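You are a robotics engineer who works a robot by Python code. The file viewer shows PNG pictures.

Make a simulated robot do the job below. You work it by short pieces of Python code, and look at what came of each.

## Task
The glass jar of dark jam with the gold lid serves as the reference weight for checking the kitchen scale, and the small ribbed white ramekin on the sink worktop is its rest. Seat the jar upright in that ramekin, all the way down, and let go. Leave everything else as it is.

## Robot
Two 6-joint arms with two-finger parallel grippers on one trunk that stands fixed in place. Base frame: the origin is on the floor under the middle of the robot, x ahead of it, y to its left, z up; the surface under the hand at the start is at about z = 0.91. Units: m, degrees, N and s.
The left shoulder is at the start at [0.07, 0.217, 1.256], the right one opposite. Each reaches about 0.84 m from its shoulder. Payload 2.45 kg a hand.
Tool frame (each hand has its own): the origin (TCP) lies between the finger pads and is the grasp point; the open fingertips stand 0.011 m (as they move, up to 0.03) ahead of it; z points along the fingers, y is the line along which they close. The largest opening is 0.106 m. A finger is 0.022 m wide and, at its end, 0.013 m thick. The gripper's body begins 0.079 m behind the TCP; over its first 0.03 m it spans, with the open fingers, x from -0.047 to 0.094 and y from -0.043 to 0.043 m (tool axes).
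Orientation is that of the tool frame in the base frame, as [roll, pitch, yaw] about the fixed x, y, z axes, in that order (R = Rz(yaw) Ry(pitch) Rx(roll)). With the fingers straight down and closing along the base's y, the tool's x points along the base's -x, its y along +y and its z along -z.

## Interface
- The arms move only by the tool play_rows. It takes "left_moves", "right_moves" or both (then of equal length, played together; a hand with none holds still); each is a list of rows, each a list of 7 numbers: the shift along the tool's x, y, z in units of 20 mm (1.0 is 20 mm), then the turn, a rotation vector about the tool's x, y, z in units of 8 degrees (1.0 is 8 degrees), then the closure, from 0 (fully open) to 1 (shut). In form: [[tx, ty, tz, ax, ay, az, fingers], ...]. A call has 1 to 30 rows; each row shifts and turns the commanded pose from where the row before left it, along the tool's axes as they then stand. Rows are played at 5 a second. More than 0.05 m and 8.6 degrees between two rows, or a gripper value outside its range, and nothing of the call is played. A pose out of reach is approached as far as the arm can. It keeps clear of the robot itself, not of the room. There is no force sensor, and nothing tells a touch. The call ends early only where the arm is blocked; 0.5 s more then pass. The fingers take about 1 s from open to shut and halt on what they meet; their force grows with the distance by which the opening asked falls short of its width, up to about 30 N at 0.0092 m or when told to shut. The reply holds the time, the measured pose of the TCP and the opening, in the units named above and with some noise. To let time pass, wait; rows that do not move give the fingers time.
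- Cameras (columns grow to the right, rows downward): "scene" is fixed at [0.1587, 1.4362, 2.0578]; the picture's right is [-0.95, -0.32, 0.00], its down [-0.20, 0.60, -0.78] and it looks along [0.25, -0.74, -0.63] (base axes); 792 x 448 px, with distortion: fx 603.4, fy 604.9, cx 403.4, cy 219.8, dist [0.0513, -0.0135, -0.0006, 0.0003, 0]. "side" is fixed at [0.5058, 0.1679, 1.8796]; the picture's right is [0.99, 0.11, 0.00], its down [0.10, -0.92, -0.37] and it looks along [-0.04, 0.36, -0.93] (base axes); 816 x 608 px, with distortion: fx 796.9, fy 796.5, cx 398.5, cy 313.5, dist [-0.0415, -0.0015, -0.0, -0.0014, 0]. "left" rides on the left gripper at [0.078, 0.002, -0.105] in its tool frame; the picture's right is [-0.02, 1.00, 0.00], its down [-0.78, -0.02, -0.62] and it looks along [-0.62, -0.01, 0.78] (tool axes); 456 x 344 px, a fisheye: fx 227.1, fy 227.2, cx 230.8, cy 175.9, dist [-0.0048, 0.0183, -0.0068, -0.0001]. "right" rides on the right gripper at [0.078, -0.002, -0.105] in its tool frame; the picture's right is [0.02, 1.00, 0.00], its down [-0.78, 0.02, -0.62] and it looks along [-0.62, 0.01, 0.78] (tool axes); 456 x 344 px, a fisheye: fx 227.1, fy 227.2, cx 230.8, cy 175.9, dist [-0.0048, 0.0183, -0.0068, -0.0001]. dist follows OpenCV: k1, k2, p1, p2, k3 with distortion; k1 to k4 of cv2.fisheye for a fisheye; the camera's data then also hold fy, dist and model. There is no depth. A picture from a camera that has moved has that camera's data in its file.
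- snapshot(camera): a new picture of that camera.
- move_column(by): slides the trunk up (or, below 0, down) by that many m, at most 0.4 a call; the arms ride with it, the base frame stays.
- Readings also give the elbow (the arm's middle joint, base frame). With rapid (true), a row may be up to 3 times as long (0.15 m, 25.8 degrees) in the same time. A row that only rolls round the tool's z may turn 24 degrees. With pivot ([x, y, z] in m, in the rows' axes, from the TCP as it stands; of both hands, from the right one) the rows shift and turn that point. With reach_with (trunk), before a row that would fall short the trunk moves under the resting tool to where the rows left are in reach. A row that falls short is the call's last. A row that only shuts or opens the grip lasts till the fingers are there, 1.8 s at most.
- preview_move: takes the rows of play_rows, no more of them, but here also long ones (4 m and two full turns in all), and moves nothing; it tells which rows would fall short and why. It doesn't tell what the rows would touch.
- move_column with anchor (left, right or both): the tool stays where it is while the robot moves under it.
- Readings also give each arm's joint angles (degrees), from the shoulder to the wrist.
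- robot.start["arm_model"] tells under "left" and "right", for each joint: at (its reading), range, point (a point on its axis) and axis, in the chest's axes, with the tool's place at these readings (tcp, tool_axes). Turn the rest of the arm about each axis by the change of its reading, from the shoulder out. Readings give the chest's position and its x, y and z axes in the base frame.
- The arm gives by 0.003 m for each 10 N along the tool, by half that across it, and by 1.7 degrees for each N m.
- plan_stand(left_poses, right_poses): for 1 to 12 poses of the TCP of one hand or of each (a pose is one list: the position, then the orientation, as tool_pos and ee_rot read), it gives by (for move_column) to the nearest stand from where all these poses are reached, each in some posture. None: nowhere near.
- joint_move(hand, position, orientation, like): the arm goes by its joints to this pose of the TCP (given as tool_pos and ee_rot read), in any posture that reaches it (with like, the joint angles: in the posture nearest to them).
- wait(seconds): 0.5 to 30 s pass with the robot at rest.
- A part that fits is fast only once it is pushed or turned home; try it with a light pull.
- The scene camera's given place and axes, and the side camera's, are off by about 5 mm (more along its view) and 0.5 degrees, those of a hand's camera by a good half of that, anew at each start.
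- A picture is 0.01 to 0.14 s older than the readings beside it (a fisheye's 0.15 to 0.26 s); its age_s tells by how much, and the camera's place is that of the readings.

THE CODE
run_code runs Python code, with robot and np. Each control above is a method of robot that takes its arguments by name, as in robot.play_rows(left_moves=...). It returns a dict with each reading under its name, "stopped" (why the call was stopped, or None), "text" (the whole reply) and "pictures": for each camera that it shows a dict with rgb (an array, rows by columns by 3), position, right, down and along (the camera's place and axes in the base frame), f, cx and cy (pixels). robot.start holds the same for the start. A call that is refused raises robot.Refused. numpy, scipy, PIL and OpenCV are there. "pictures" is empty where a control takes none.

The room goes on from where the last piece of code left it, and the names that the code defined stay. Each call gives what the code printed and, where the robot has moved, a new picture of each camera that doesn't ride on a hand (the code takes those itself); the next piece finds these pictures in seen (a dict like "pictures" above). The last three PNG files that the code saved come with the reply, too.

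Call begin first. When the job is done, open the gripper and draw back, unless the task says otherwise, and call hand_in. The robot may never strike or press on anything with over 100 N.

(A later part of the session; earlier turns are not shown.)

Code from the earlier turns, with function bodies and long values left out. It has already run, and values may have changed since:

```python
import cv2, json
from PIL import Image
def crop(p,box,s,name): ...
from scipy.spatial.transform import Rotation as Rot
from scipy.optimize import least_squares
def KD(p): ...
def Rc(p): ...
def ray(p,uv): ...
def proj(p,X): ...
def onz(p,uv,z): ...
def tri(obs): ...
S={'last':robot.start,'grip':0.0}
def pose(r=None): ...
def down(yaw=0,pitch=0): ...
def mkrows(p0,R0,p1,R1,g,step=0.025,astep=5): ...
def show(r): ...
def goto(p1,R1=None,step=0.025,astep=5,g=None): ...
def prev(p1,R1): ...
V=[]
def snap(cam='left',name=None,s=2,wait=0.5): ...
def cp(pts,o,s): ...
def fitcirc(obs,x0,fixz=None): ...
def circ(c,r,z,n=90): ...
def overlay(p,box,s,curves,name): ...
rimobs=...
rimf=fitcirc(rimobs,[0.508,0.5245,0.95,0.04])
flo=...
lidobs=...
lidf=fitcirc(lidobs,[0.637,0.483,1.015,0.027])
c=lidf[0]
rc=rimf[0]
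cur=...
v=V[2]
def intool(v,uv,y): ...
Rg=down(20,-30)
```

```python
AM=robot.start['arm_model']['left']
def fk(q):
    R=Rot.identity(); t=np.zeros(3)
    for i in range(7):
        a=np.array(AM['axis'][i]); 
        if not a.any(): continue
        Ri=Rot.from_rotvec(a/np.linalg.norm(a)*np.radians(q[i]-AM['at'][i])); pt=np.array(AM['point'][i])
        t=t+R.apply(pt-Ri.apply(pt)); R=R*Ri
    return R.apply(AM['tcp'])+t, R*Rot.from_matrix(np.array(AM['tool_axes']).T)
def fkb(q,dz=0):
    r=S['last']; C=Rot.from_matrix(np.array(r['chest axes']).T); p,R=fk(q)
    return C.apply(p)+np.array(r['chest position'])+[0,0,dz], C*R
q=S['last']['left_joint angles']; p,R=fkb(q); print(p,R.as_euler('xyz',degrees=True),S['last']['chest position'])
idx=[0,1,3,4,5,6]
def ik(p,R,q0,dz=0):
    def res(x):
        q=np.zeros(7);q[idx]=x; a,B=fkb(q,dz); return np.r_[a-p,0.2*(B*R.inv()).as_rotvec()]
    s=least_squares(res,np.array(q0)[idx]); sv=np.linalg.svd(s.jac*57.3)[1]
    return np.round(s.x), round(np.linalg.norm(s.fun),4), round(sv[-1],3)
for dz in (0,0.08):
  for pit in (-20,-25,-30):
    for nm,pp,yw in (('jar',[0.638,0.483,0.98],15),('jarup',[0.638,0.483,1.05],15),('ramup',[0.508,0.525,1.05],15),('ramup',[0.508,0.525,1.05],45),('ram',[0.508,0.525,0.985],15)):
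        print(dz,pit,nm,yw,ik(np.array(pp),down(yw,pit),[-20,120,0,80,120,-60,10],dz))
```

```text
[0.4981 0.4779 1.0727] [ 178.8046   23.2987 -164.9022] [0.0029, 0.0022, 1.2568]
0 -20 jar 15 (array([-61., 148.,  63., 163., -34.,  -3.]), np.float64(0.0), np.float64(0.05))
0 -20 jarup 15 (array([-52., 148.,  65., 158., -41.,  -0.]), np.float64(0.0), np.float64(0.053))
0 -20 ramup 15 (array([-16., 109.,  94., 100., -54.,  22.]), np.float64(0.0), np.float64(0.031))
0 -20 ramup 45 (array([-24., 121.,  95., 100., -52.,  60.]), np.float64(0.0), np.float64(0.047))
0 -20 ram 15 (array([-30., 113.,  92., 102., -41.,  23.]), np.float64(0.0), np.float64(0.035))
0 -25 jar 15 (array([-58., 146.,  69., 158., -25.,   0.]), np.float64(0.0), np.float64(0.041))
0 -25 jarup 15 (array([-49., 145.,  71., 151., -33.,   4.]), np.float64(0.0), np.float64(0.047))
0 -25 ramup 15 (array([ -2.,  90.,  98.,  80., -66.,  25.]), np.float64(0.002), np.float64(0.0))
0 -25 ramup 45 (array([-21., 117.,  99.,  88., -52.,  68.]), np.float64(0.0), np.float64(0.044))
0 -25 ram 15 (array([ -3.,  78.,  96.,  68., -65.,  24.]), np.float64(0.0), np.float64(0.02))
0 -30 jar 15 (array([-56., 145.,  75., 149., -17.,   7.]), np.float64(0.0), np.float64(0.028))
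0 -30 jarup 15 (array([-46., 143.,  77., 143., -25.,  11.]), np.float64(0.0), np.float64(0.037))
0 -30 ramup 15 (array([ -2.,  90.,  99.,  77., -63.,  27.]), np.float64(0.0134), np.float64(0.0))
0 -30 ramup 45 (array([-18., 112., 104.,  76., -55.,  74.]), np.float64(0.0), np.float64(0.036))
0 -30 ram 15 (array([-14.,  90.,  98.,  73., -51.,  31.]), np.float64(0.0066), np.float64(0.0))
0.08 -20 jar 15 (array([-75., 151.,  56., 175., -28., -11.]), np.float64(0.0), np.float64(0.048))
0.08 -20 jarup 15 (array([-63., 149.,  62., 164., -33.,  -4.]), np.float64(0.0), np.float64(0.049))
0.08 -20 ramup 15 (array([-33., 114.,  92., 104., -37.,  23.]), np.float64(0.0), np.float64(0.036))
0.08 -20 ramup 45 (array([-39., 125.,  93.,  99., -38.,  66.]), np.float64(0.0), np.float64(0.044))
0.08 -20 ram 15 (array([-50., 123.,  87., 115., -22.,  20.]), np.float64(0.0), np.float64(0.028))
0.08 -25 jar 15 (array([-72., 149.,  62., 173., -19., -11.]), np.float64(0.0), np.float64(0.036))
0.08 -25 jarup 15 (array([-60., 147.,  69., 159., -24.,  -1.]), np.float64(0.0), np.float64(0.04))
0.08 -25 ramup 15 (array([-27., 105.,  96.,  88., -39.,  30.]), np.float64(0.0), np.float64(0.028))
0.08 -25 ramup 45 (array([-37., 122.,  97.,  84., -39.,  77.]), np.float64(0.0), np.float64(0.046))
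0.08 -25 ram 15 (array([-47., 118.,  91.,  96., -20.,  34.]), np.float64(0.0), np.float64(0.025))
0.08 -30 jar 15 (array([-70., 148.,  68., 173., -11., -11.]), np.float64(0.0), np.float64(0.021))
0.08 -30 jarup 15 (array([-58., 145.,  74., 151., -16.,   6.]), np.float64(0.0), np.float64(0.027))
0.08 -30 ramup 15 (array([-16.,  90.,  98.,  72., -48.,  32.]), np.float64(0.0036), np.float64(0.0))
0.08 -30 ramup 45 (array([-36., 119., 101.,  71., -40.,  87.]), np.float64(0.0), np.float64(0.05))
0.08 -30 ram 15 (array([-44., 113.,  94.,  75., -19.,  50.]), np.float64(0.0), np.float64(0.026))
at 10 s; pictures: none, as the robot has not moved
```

```python
for q0 in ([-20,120,0,80,120,-60,10],[50,40,0,70,40,-90,20]):
  print(q0)
  for pit in (-20,-25,-30):
    for nm,pp,yws in (('jar',[0.638,0.483,0.98],(-20,0,20)),('jarup',[0.638,0.483,1.05],(-20,0,20)),('ramup',[0.508,0.525,1.05],(20,35,50)),('ram',[0.508,0.525,0.985],(20,35,50))):
      for yw in yws:
        a,b,c_=ik(np.array(pp),down(yw,pit),q0,0); print(pit,nm,yw,a,b,c_)
```

```text
[-20, 120, 0, 80, 120, -60, 10]
-20 jar -20 [-66. 146.  52. 184. -45. -56.] 0.0 0.051
-20 jar 0 [-62. 147.  60. 173. -36. -28.] 0.0 0.053
-20 jar 20 [-61. 149.  63. 160. -33.   5.] 0.0 0.049
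-20 jarup -20 [-57. 145.  55. 177. -51. -51.] 0.0 0.051
-20 jarup 0 [-53. 146.  62. 166. -43. -23.] 0.0 0.054
-20 jarup 20 [-52. 148.  65. 155. -40.   7.] 0.0 0.053
-20 ramup 20 [-17. 111.  94.  99. -53.  29.] 0.0 0.034
-20 ramup 35 [-21. 117.  95.  99. -52.  48.] 0.0 0.042
-20 ramup 50 [-26. 124.  94. 101. -52.  66.] 0.0 0.049
-20 ram 20 [-30. 114.  93. 101. -41.  31.] 0.0 0.037
-20 ram 35 [-33. 119.  94.  98. -41.  52.] 0.0 0.042
-20 ram 50 [-37. 126.  93.  99. -42.  70.] 0.0 0.047
-25 jar -20 [-64. 143.  57. 188. -40. -61.] 0.0 0.055
-25 jar 0 [-59. 144.  66. 173. -29. -30.] 0.0 0.049
-25 jar 20 [-58. 147.  70. 152. -25.  11.] 0.0 0.039
-25 jarup -20 [-54. 142.  60. 179. -45. -54.] 0.0 0.054
-25 jarup 0 [-49. 143.  68. 164. -35. -23.] 0.0 0.051
-25 jarup 20 [-49. 146.  72. 148. -33.  13.] 0.0 0.046
-25 ramup 20 [ -2.  90.  99.  77. -67.  32.] 0.0 0.0
-25 ramup 35 [-16. 109. 100.  85. -55.  55.] 0.0 0.032
-25 ramup 50 [-23. 121.  99.  90. -52.  74.] 0.0 0.048
-25 ram 20 [-24. 105.  97.  85. -43.  38.] 0.0 0.027
-25 ram 35 [-30. 114.  98.  83. -42.  61.] 0.0 0.042
-25 ram 50 [-35. 124.  97.  86. -42.  81.] 0.0 0.048
-30 jar -20 [-62. 141.  61. 194. -35. -69.] 0.0 0.058
-30 jar 0 [-57. 142.  71. 175. -21. -34.] 0.0 0.04
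-30 jar 20 [-56. 146.  75. 140. -17.  21.] 0.0 0.027
-30 jarup -20 [-51. 139.  64. 181. -40. -59.] 0.0 0.055
-30 jarup 0 [-47. 140.  74. 162. -28. -23.] 0.0 0.044
-30 jarup 20 [-46. 145.  78. 137. -26.  22.] 0.0 0.037
-30 ramup 20 [ -3.  90. 100.  73. -64.  35.] 0.0109 0.0
-30 ramup 35 [ -7.  96. 104.  69. -63.  57.] 0.0 0.009
-30 ramup 50 [-21. 117. 103.  78. -53.  81.] 0.0 0.044
-30 ram 20 [-14.  90. 100.  69. -52.  39.] 0.004 0.0
-30 ram 35 [-26. 108. 102.  69. -44.  68.] 0.0 0.033
-30 ram 50 [-35. 122. 101.  74. -43.  91.] 0.0 0.052
[50, 40, 0, 70, 40, -90, 20]
-20 jar -20 [ 50.  34.  52.  35. -91. -39.] 0.0 0.057
-20 jar 0 [ 46.  33.  60.  30. -90. -16.] 0.0 0.068
-20 jar 20 [ 45.  31.  63.  21. -91.   5.] 0.0 0.073
-20 jarup -20 [ 56.  35.  55.  34. -99. -38.] 0.0 0.058
-20 jarup 0 [ 52.  34.  62.  29. -98. -15.] 0.0 0.067
-20 jarup 20 [ 51.  32.  65.  20. -99.   5.] 0.0 0.072
-20 ramup 20 [ 16.  69.  94.  63. -89.  23.] 0.0 0.032
-20 ramup 35 [ 20.  63.  95.  52. -97.  37.] 0.0 0.039
-20 ramup 50 [  25.   56.   94.   42. -105.   48.] 0.0 0.047
-20 ram 20 [  9.  66.  93.  59. -82.  23.] 0.0 0.039
-20 ram 35 [ 13.  60.  94.  49. -89.  37.] 0.0 0.045
-20 ram 50 [ 17.  54.  93.  39. -96.  49.] 0.0 0.052
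-25 jar -20 [ 45.  37.  57.  42. -87. -38.] 0.0 0.062
-25 jar 0 [ 40.  36.  66.  34. -86. -14.] 0.0 0.073
-25 jar 20 [ 39.  33.  70.  23. -87.   8.] 0.0 0.08
-25 jarup -20 [ 51.  38.  60.  41. -95. -36.] 0.0 0.062
-25 jarup 0 [ 47.  37.  68.  34. -94. -13.] 0.0 0.071
-25 jarup 20 [ 46.  34.  72.  23. -96.   7.] 0.0 0.077
-25 ramup 20 [ -2.  90.  99.  77. -67.  32.] 0.0 0.0
-25 ramup 35 [ 13.  71. 100.  56. -88.  43.] 0.0 0.029
-25 ramup 50 [  20.   59.   99.   41. -100.   52.] 0.0 0.042
-25 ram 20 [ -1.  75.  97.  64. -69.  29.] 0.0 0.024
-25 ram 35 [  6.  66.  98.  50. -81.  42.] 0.0 0.037
-25 ram 50 [ 13.  56.  97.  37. -92.  53.] 0.0 0.049
-30 jar -20 [ 40.  39.  61.  49. -83. -37.] 0.0 0.065
-30 jar 0 [ 35.  38.  71.  39. -80. -12.] 0.0 0.077
-30 jar 20 [ 35.  34.  75.  24. -82.  10.] 0.0 0.084
-30 jarup -20 [ 47.  41.  64.  48. -91. -34.] 0.0 0.064
-30 jarup 0 [ 42.  40.  74.  39. -89. -10.] 0.0 0.073
-30 jarup 20 [ 41.  35.  78.  25. -91.  10.] 0.0 0.079
-30 ramup 20 [ -3.  90. 100.  73. -64.  35.] 0.0109 0.0
-30 ramup 35 [ -7.  96. 104.  69. -63.  57.] 0.0 0.009
-30 ramup 50 [ 15.  63. 103.  40. -95.  56.] 0.0 0.037
-30 ram 20 [-14.  90. 100.  69. -52.  39.] 0.004 0.0
-30 ram 35 [ -1.  72. 102.  50. -73.  49.] 0.0 0.028
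-30 ram 50 [  9.  58. 101.  35. -88.  57.] 0.0 0.045
at 10 s; pictures: none, as the robot has not moved
```

```python
Rg=down(30,-20)
q0=[40,45,0,80,40,-95,25]
for pp in ([0.55,0.49,1.09],[0.638,0.483,0.98],[0.638,0.483,1.05],[0.508,0.525,1.05],[0.508,0.525,0.985]): print(ik(np.array(pp),Rg,q0))
a=ik(np.array([0.55,0.49,1.09]),Rg,q0)[0]; like=[a[0],a[1],0,*a[2:]]
# path of the tool on a straight joint line
qa=np.array(S['last']['left_joint angles'])
for s in np.linspace(0,1,6): print(fkb(qa+(np.array(like)-qa)*s)[0])
r=robot.joint_move(hand='left',position=[0.55,0.49,1.09],orientation=[float(x) for x in Rg.as_euler('xyz',degrees=True)],like=[float(x) for x in like]); S['last']=r; show(r); print(r['left_elbow'])
snap('left','a.png');
```

```text
(array([  38.,   46.,   90.,   36., -110.,   25.]), np.float64(0.0), np.float64(0.059))
(array([ 45.,  29.,  63.,  16., -92.,  15.]), np.float64(0.0), np.float64(0.075))
(array([  52.,   30.,   65.,   15., -100.,   14.]), np.float64(0.0), np.float64(0.074))
(array([ 19.,  65.,  95.,  56., -94.,  32.]), np.float64(0.0), np.float64(0.037))
(array([ 12.,  62.,  94.,  52., -86.,  32.]), np.float64(0.0), np.float64(0.043))
[0.4981 0.4779 1.0727]
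[0.5075 0.5005 1.0805]
[0.5166 0.5139 1.0839]
[0.5268 0.5165 1.0849]
[0.5386 0.5076 1.0862]
[0.5517 0.4872 1.0908]
t 11.9 stop None pos [0.5505, 0.4899, 1.0893] rot [-180.0, 19.9, -149.9] open 0.1059 q [37.2, 47.3, 0.0, 91.6, 37.2, -110.5, 26.0]
[0.2146, 0.4388, 1.1109]
at 12 s; pictures: scene, side, a.png
```

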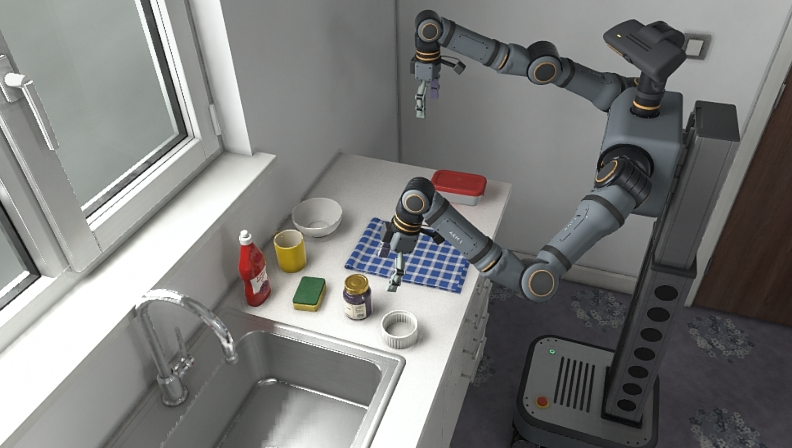

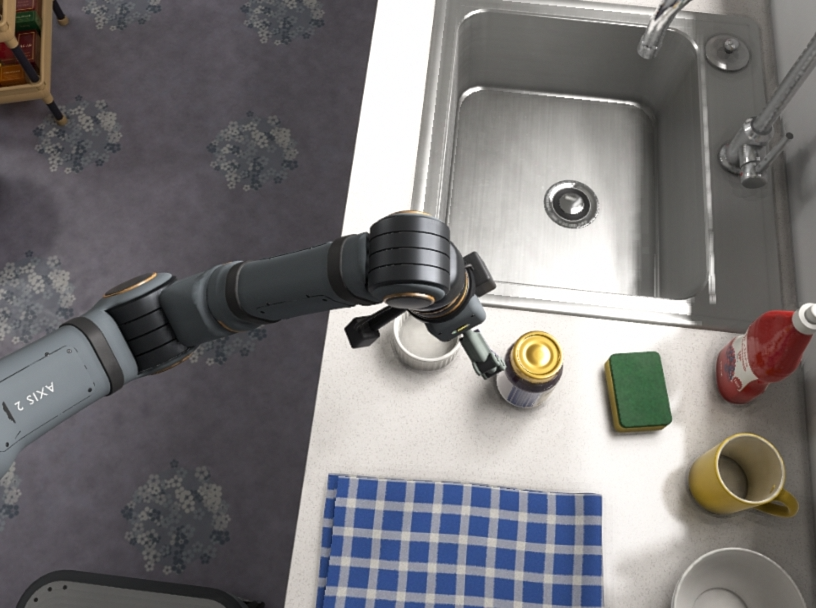

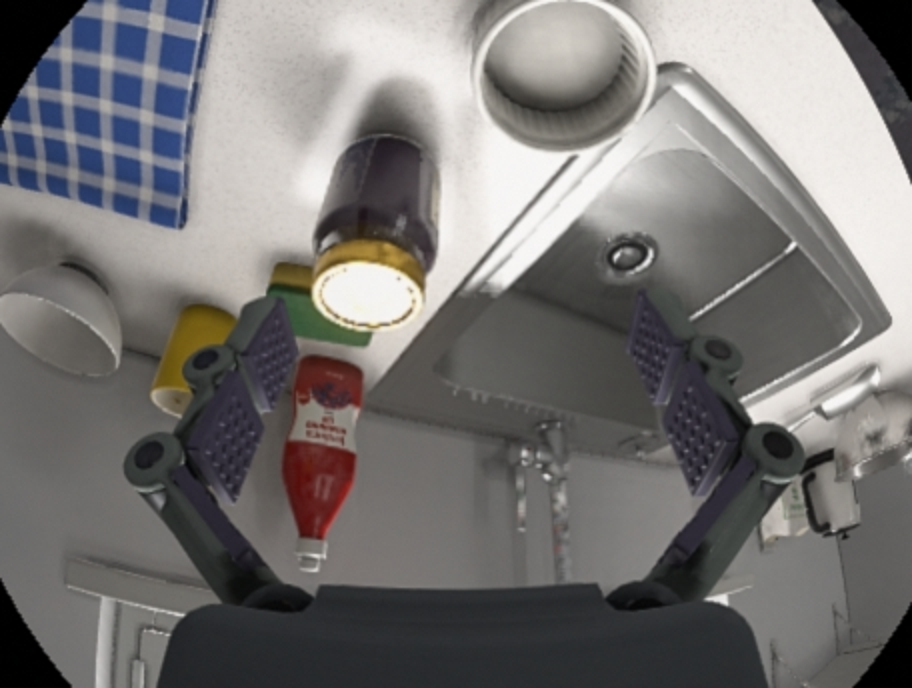

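```python
goto([0.508,0.525,1.055],Rg); snap('left','a.png')
goto([0.508,0.525,1.0],Rg); snap('left','b.png')
goto([0.52,0.51,1.055],Rg)
goto([0.612,0.468,1.06],Rg); snap('left','c.png');
print(len(V))
```

```text
t 14.6 stop None pos [0.5065, 0.5236, 1.0568] rot [-180.0, 19.8, -149.9] open 0.1059 q [17.8, 68.5, 0.0, 97.0, 58.8, -93.9, 34.5]
t 16.7 stop None pos [0.5069, 0.5255, 0.9988] rot [-179.9, 20.1, -150.3] open 0.1059 q [10.4, 66.8, 0.0, 95.9, 56.4, -85.9, 34.3]
t 18.5 stop None pos [0.5217, 0.5119, 1.0558] rot [-180.0, 20.1, -149.9] open 0.1059 q [23.7, 60.1, 0.0, 95.7, 50.7, -99.4, 32.0]
t 20.6 stop None pos [0.6127, 0.4677, 1.06] rot [179.9, 20.0, -150.0] open 0.1059 q [45.4, 32.7, 0.0, 78.5, 19.7, -106.4, 18.9]
8
at 21 s; pictures: scene, side, a.png, b.png, c.png
```

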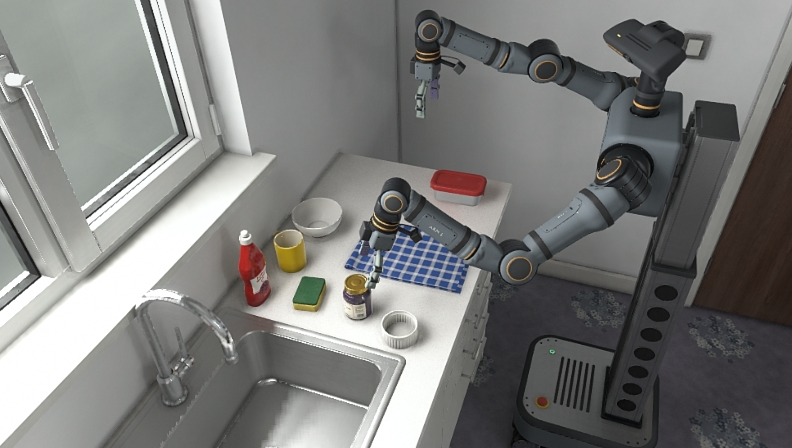

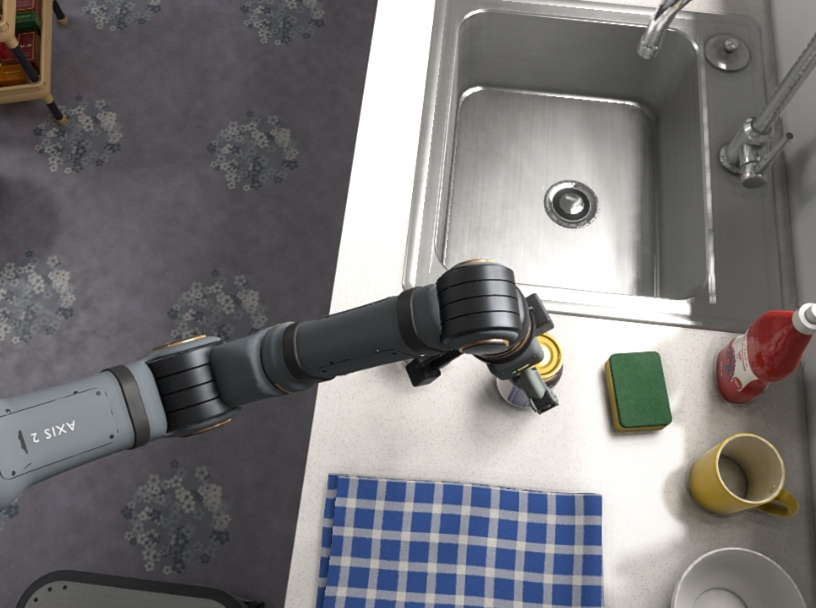

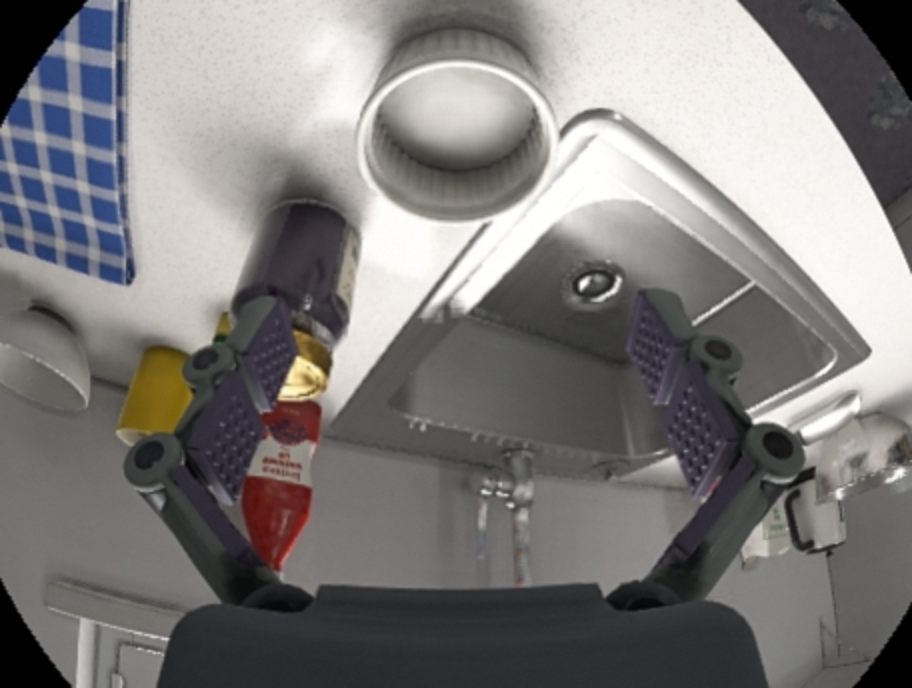

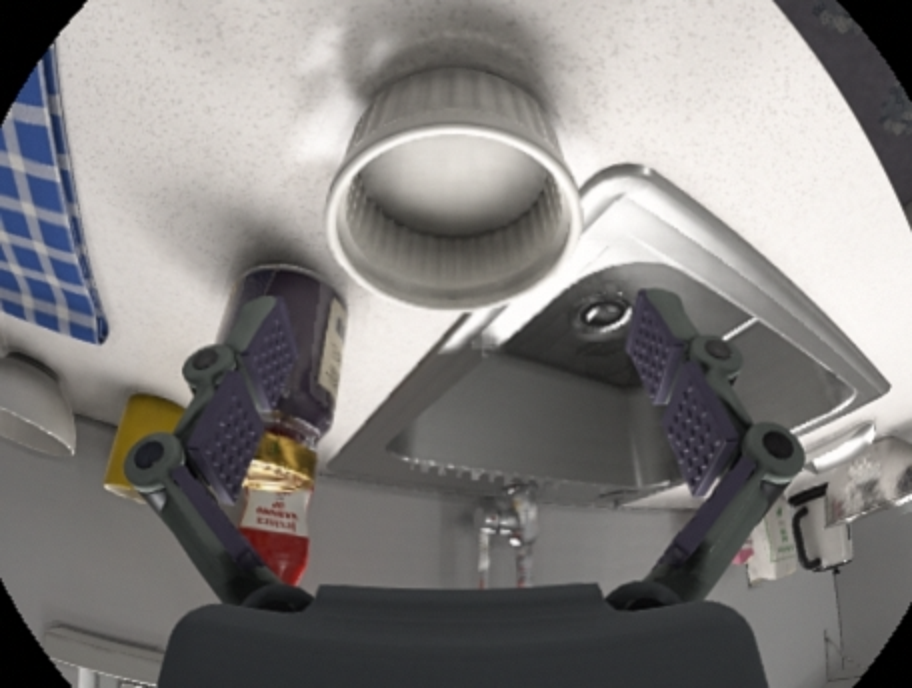

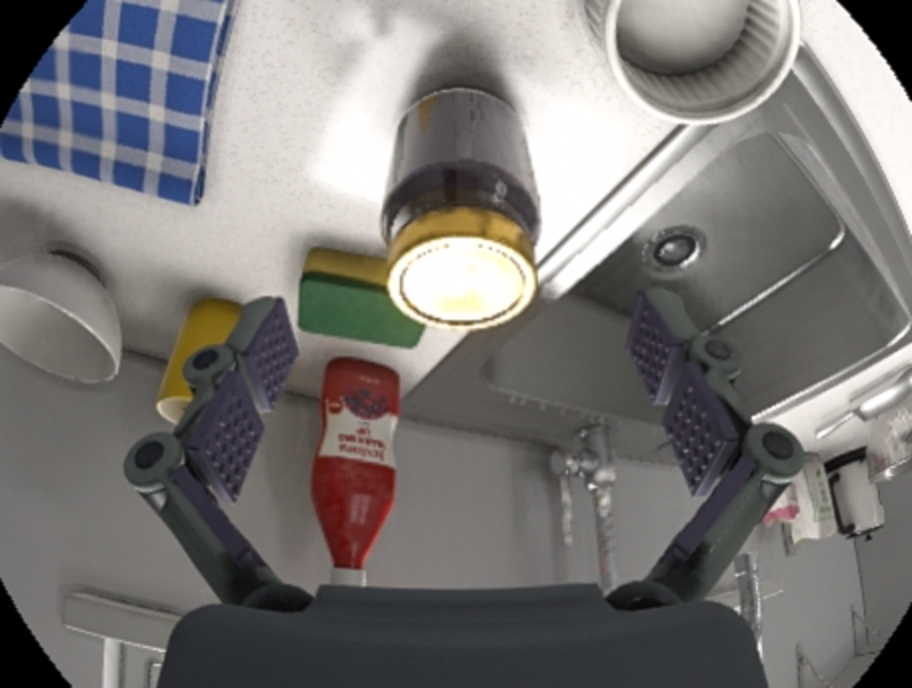

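```python
from scipy.ndimage import map_coordinates, gaussian_filter
def ridge(p,c,r,z,w=3.0,n=48):
    G=gaussian_filter(p['rgb'].astype(float).mean(2),0.6)
    A=proj(p,circ(c,r,z,n)[:-1]);B=proj(p,circ(c,r+0.001,z,n)[:-1]);N=(B-A);N/=np.linalg.norm(N,axis=1,keepdims=True)
    out=[];ts=np.arange(-w,w+.01,0.1)
    for a,nn in zip(A,N):
        if not(5<a[0]<450 and 5<a[1]<338): continue
        f=lambda t: map_coordinates(G,[a[1]+nn[1]*t,a[0]+nn[0]*t],order=1)
        sc=np.minimum(f(ts)-f(ts-2.2),f(ts)-f(ts+2.2))*0.3+ (2*f(ts)-f(ts-2.2)-f(ts+2.2))*0.35
        k=sc.argmax(); t=ts[k]
        if 0<k<len(ts)-1 and min(f(ts[k:k+1])-f(ts[k:k+1]-2.5),f(ts[k:k+1])-f(ts[k:k+1]+2.5))>6: out.append(a+nn*t)
    return np.array(out).reshape(-1,2)
RO=[(i,ridge(V[i],[0.5082,0.5248],0.0428,0.957)) for i in range(8)]
print([len(u) for i,u in RO])
h=lambda pts:cp(pts,(0,0),2)
LO=[(1,lidobs[0][1]),(2,lidobs[1][1]),(0,lidobs[2][1]),
    (3,h([(407,351),(359,371),(407,393),(455,372)])),(4,h([(368,260),(312,291),(368,331),(425,297)])),(7,h([(462,236),(387,283),(462,329),(537,283)]))]
BO=[(2,cp([(385,62),(300,75),(460,78)],(160,50),5)),(0,cp([(400,62),(320,82),(480,82)],(180,70),6)),(3,h([(530,33),(490,43),(570,43)])),(5,h([(457,29),(415,38),(500,38)])),(6,h([(455,67),(405,77),(505,77)]))]
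JB=[(1,cp([(240,538),(170,557),(310,562)],(170,0),5)),(2,cp([(225,612),(160,630),(290,632)],(160,50),5)),(3,h([(410,209),(385,214),(435,216)])),(4,h([(385,133),(360,138),(410,140)])),(5,h([(305,199)])),(6,h([(280,263)])),(7,h([(460,87),(430,93),(490,93)]))]
def corr(p,e):
    q=dict(p);Rt=p['tool'][1]; q['position']=p['position']+Rt.apply(e[:3]); dR=Rot.from_rotvec(Rt.apply(e[3:6]))
    for k in('right','down','along'): q[k]=dR.apply(p[k])
    return q
def cres(p,uv,c,r,z):
    if len(uv)==0: return []
    X=onz(p,uv,z); d=X[:,:2]-c; n=np.linalg.norm(d,axis=1,keepdims=True); u=d/n
    Y=np.c_[c+u*r,np.full(len(u),z)]; T=Y+np.c_[-u[:,1],u[:,0],np.zeros(len(u))]*1e-3
    a=proj(p,Y);t=proj(p,T)-a;t/=np.linalg.norm(t,axis=1,keepdims=True); e=uv-a
    return list(e[:,0]*t[:,1]-e[:,1]*t[:,0])
def bres(x,pri=1):
    e=x[:6]; out=list(e[:3]/0.003*pri)+list(e[3:]/0.005*pri)
    pv=x[17:].reshape(-1,6); out+=list((pv[:,:3]/0.0004).ravel())+list((pv[:,3:]/0.0015).ravel())
    W=[corr(v,e+pv[i]) for i,v in enumerate(V[:8])]
    for i,u in RO: out+=[a/0.7 for a in cres(W[i],u,x[6:8],x[8],x[9])]
    for i,u in LO: out+=[a/0.6 for a in cres(W[i],u,x[10:12],x[12],x[13])]
    for i,u in BO: out+=[a/0.8 for a in cres(W[i],u,x[6:8],x[14],x[16])]
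    for i,u in JB: out+=[a/0.8 for a in cres(W[i],u,x[10:12],x[15],x[16]+0.002)]
    return np.array(out)
x0=np.r_[np.zeros(6),0.5082,0.5248,0.0428,0.957,0.638,0.483,0.0294,1.017,0.04,0.034,0.91,np.zeros(48)]
s=least_squares(bres,x0,x_scale=0.001,loss='soft_l1'); X=s.x; sd=np.sqrt(np.diag(np.linalg.inv(s.jac.T@s.jac)))
print('cam',X[:6],sd[:6]);print('rim',X[6:10],sd[6:10]);print('lid',X[10:14],sd[10:14]);print('rb,jb,z',X[14:17],sd[14:17],np.std(s.fun))
E=X[:6].copy()
cur=[(circ(X[10:12],X[12],X[13]),(255,0,0)),(circ(X[10:12],X[15],X[16]+.002),(0,255,0)),(circ(X[10:12],0.0355,0.985),(0,255,255)),(circ(X[6:8],X[8],X[9]),(255,0,0)),(circ(X[6:8],X[14],X[16]),(0,0,255))]
overlay(corr(V[6],E),(100,20,310,260),4,cur,'a.png');overlay(corr(V[7],E),(170,0,410,180),4,cur,'b.png');overlay(corr(V[3],E),(160,0,330,210),5,cur,'c.png');
```

```text
[35, 36, 35, 24, 22, 33, 15, 26]
cam [-0.0029 -0.0009 -0.0024 -0.0001  0.0046  0.0019] [0.0012 0.0018 0.0025 0.003  0.0033 0.0035]
rim [0.5112 0.5238 0.0425 0.9614] [0.0009 0.0017 0.0002 0.0025]
lid [0.6398 0.4816 0.0293 1.0201] [0.0012 0.0019 0.0003 0.0026]
rb,jb,z [0.0448 0.0386 0.9179] [0.0006 0.0012 0.0029] 0.5481230197485774
at 21 s; pictures: a.png, b.png, c.png
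```

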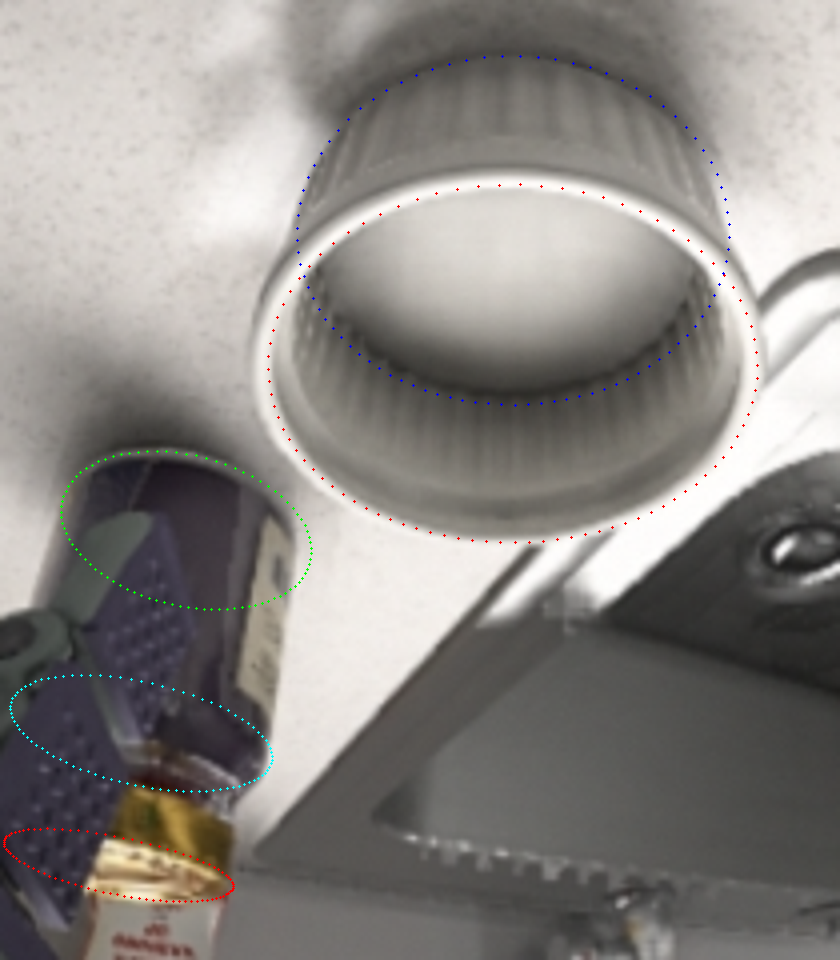

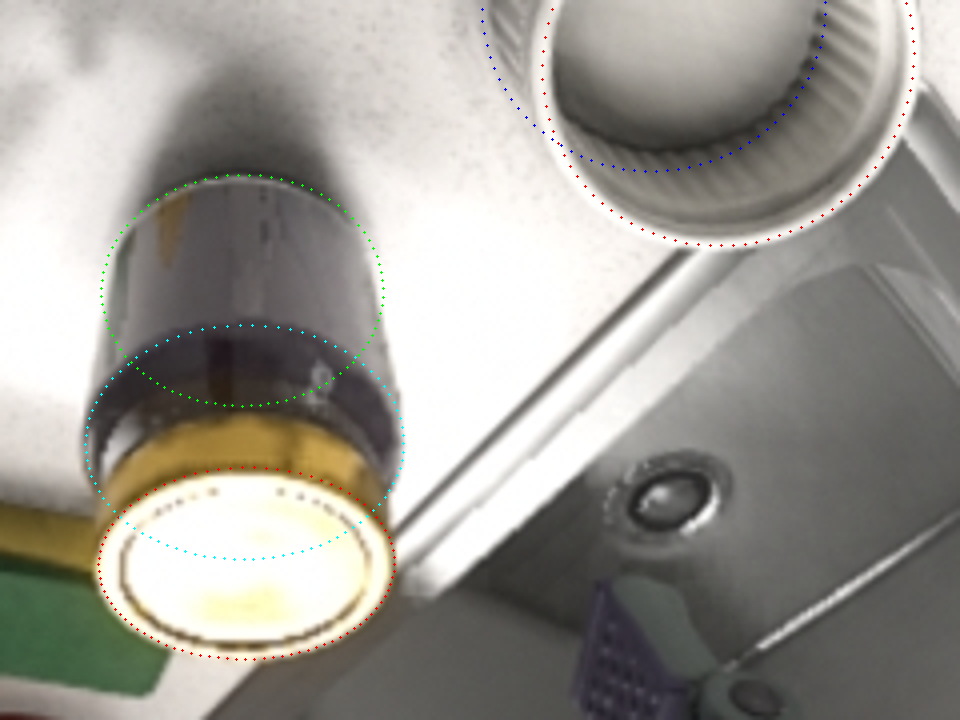

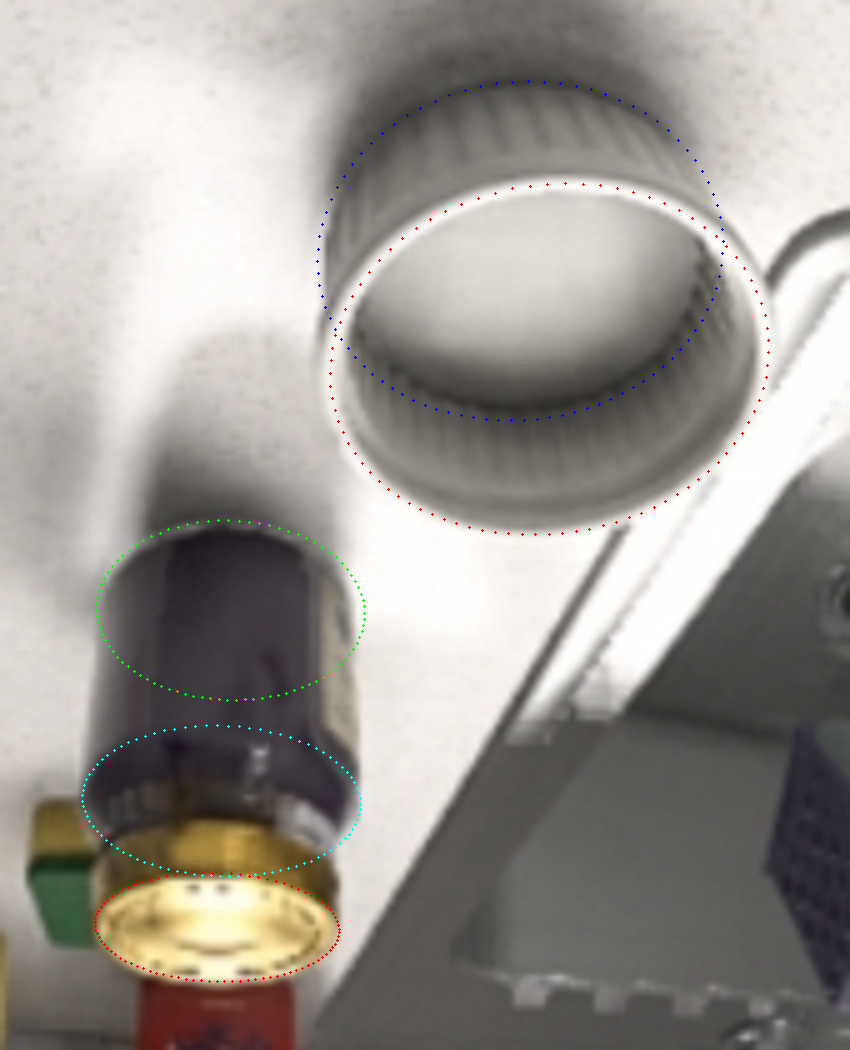

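```python
def grip(g,n=4):
    S['grip']=g; r=robot.play_rows(left_moves=[[0,0,0,0,0,0,g]]*n); S['last']=r; show(r); return r
grip(0.33)
p=snap('left'); crop(p,(90,100,370,310),4,'a.png')
```

```text
t 22.5 stop None pos [0.6119, 0.4679, 1.0603] rot [179.9, 20.0, -150.0] open 0.071 q [45.5, 32.6, 0.0, 78.2, 19.6, -106.3, 18.8]
at 23 s; pictures: scene, side, a.png
```

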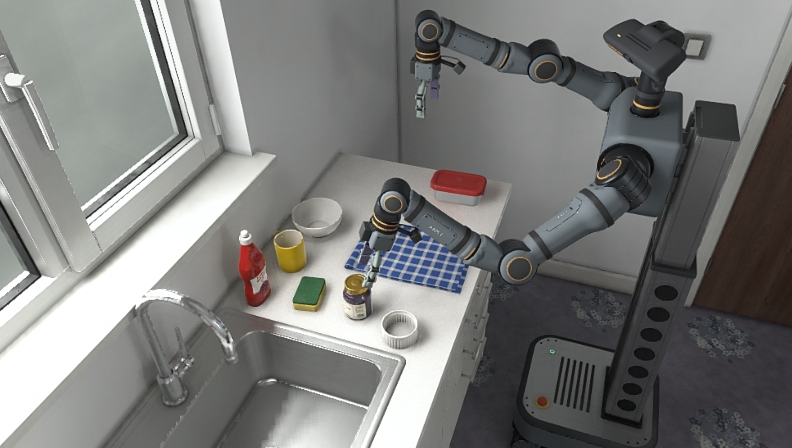

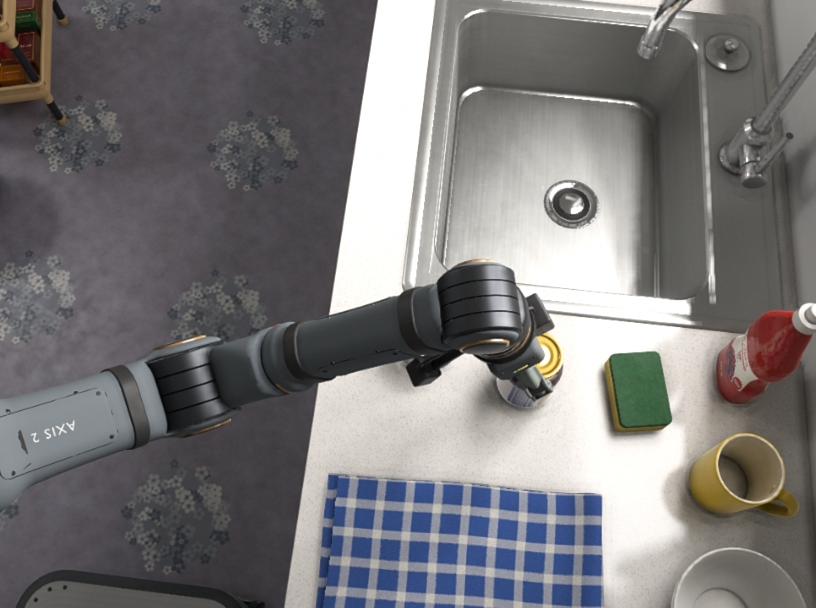

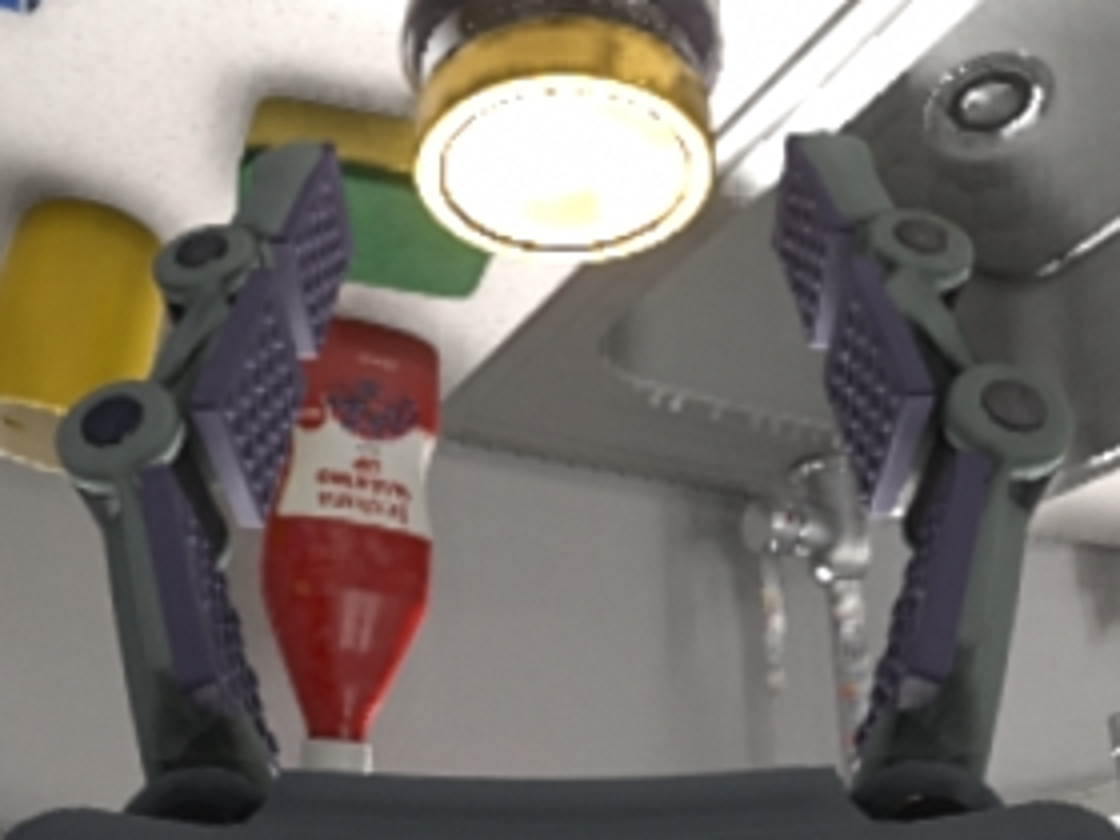

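```python
pc=corr(p,E)
for uv in [(333,145),(352,248),(316,355),(287,240),(215,408),(262,525)]: print('L',intool(pc,cp(uv,(90,100),4),-0.0355))
for uv in [(787,136),(772,240),(815,345),(835,230),(905,398),(872,517)]: print('R',intool(pc,cp(uv,(90,100),4),0.0355))
grip(0.0)
JAR=np.array([0.6395,0.4818]); RAM=np.array([0.5108,0.5240])
fw=np.array([np.cos(np.radians(30)),np.sin(np.radians(30))])
goto([*(JAR-0.006*fw),1.045],Rg,step=0.015)
goto([*(JAR-0.004*fw),1.01],Rg,step=0.01)
p=snap('left')
cur=[(circ(JAR,X[12],X[13]),(255,0,0)),(circ(JAR,0.034,0.914),(0,255,0)),(circ(JAR,0.0355,0.985),(0,255,255))]
overlay(corr(p,E),(60,20,400,320),3,cur,'a.png');
```

```text
L [ 0.0125 -0.0355  0.0112]
L [-0.0064 -0.0355  0.0114]
L [-0.0058 -0.0355 -0.0153]
L [ 0.0135 -0.0355 -0.0156]
L [ 0.0141 -0.0355 -0.046 ]
L [-0.0046 -0.0355 -0.0459]
R [0.0055 0.0355 0.0244]
R [-0.0162  0.0355  0.0259]
R [-0.0123  0.0355 -0.0075]
R [ 0.0077  0.0355 -0.0069]
R [ 0.0081  0.0355 -0.0401]
R [-0.0105  0.0355 -0.0414]
t 24.4 stop None pos [0.6125, 0.4675, 1.0582] rot [179.8, 20.0, -150.1] open 0.106 q [45.4, 32.7, 0.0, 78.3, 19.7, -106.4, 18.8]
t 25.5 stop None pos [0.6337, 0.4796, 1.0455] rot [179.8, 19.9, -150.1] open 0.106 q [49.2, 30.6, 0.0, 69.4, 16.5, -101.5, 15.7]
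t 26.9 stop None pos [0.6358, 0.4787, 1.0088] rot [-179.4, 20.1, -149.8] open 0.106 q [45.5, 30.3, 0.0, 68.7, 17.4, -96.8, 16.6]
at 27 s; pictures: scene, side, a.png
```

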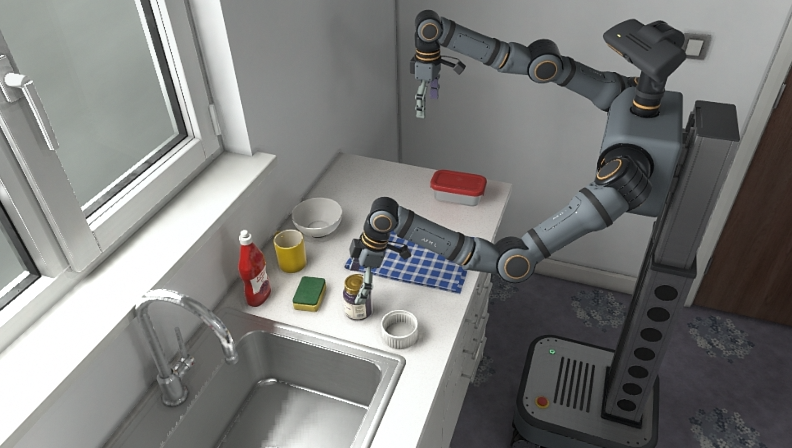

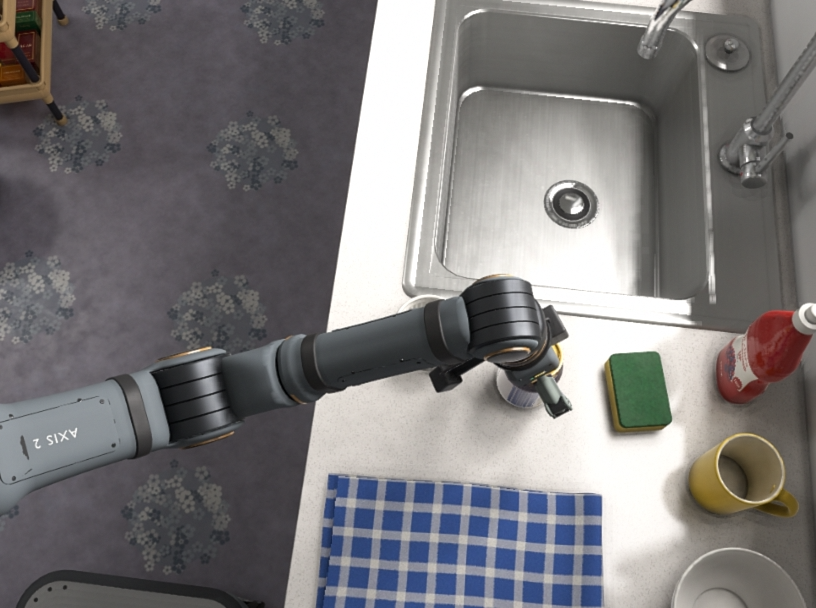

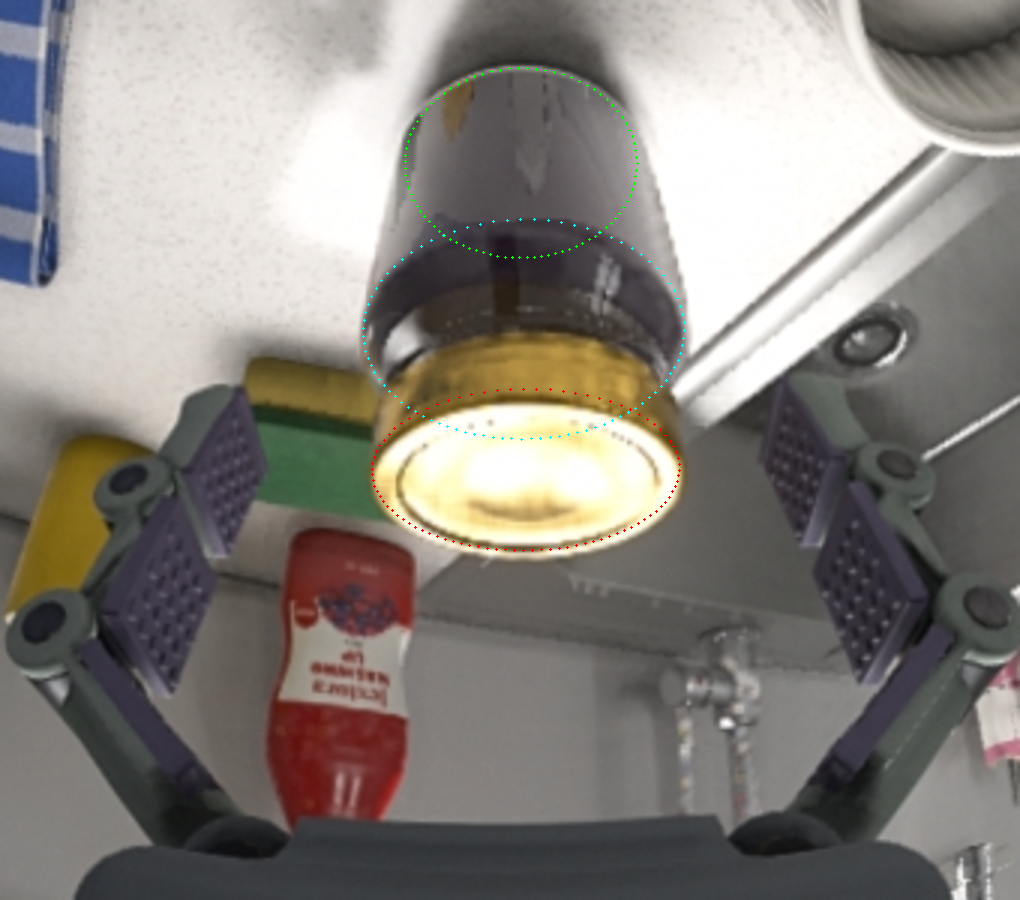

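```python
lat=np.array([-fw[1],fw[0]])
JAR=JAR+0.0018*lat; RAM=RAM+0.0018*lat
tgt=np.r_[JAR-0.004*fw,0.991]; print(tgt)
goto(tgt,Rg,step=0.008)
S['last']=robot.wait(seconds=0.5); show(S['last'])
grip(0.22,3)
p=snap('left'); crop(p,(60,20,400,320),3,'a.png'); show(S['last'])
```

```text
[0.6351 0.4814 0.991 ]
t 28.4 stop None pos [0.6338, 0.4821, 0.9892] rot [180.0, 19.9, -150.0] open 0.106 q [43.7, 30.4, 0.0, 67.8, 17.4, -94.6, 16.4]
t 28.9 stop None pos [0.6338, 0.482, 0.989] rot [179.9, 19.9, -150.0] open 0.106 q [43.7, 30.4, 0.0, 67.9, 17.3, -94.5, 16.4]
t 30.1 stop None pos [0.6333, 0.4818, 0.9888] rot [179.9, 19.9, -150.0] open 0.0828 q [43.6, 30.4, 0.0, 67.9, 17.4, -94.6, 16.5]
t 30.6 stop None pos [0.6331, 0.4818, 0.9895] rot [179.9, 19.9, -150.0] open 0.0828 q [43.6, 30.4, 0.0, 67.9, 17.4, -94.6, 16.5]
at 31 s; pictures: scene, side, a.png
```

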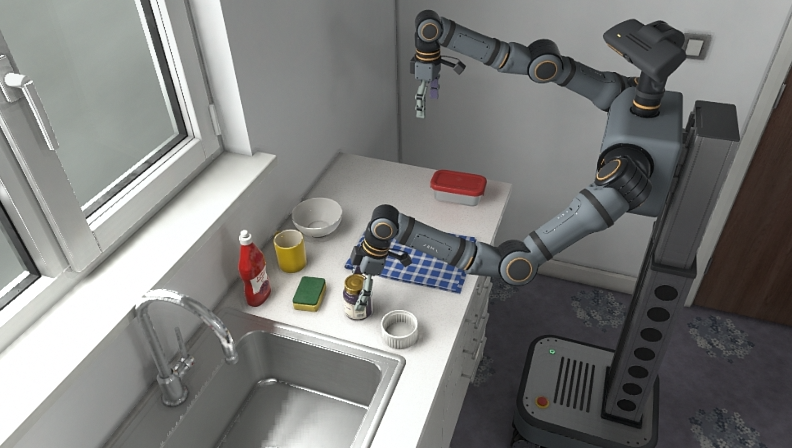

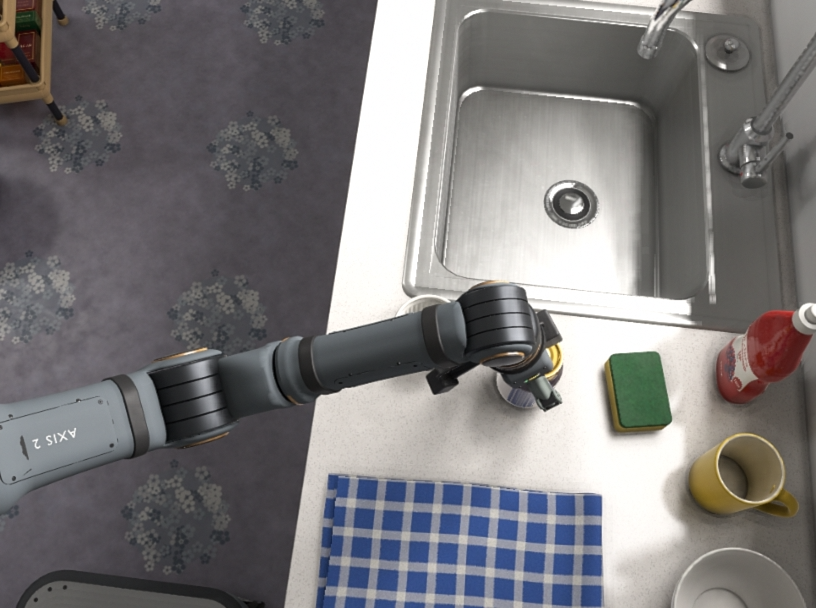

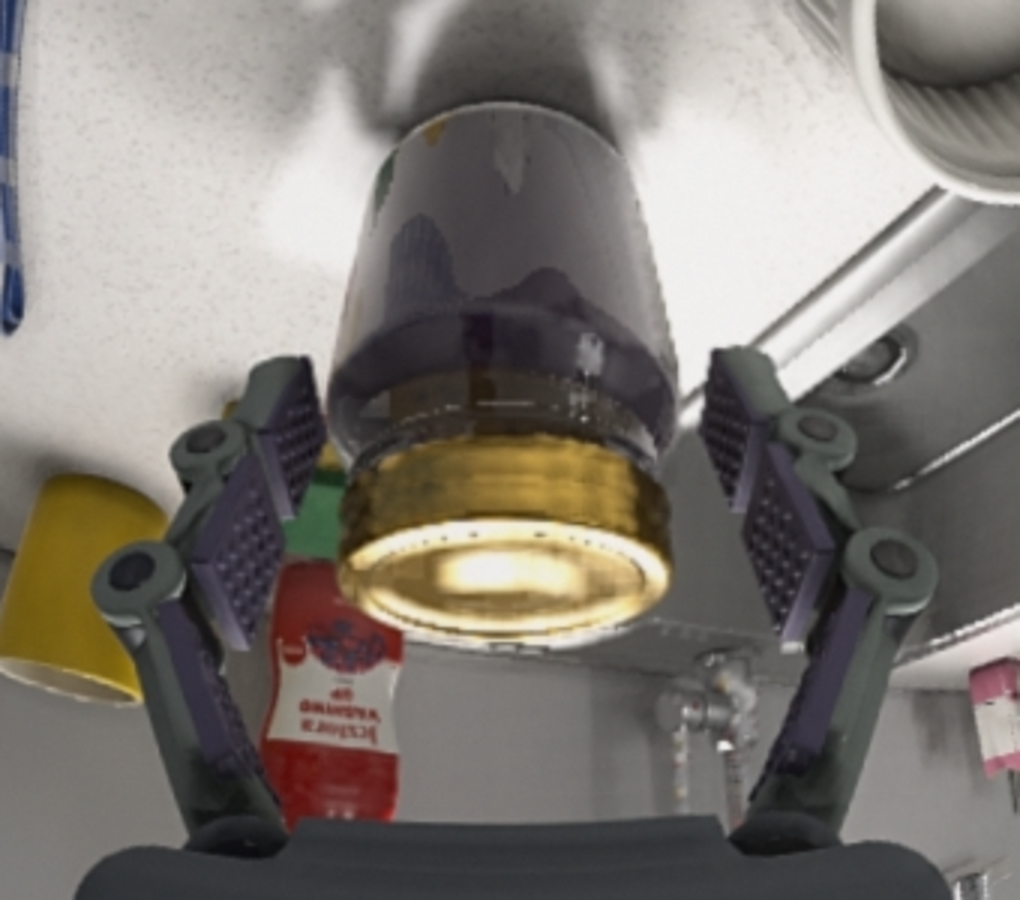

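```python
def nudge(d,n=1,g=None):
    if g is not None: S['grip']=g
    R=pose()[1]; row=[*map(float,R.inv().apply(np.array(d)/n)/0.02),0,0,0,S['grip']]
    r=robot.play_rows(left_moves=[row]*n); S['last']=r; show(r)
    if r['stopped']: print(r['text'])
    return r
nudge([0.002,-0.0003,0.001],2)
pre=snap('left'); pre_side=snap('side',wait=0)
r=robot.play_rows(left_moves=[[0,0,0,0,0,0,g] for g in (0.27,0.31,0.34,0.37,0.40,0.45,0.5,0.5)]);S['grip']=0.5;S['last']=r;show(r)
held0=snap('left'); crop(held0,(60,20,400,320),3,'a.png'); show(S['last'])
```

```text
t 31.6 stop None pos [0.6368, 0.4821, 0.9906] rot [179.9, 19.9, -150.0] open 0.0828 q [44.4, 30.1, 0.0, 67.0, 16.9, -94.5, 16.2]
t 34.5 stop None pos [0.637, 0.4818, 0.9909] rot [-179.8, 20.1, -149.9] open 0.0706 q [44.2, 30.2, 0.0, 67.3, 17.2, -94.3, 16.3]
t 35.0 stop None pos [0.637, 0.4817, 0.9909] rot [-179.9, 20.1, -149.9] open 0.0706 q [44.2, 30.2, 0.0, 67.4, 17.2, -94.4, 16.3]
at 35 s; pictures: scene, side, a.png
```

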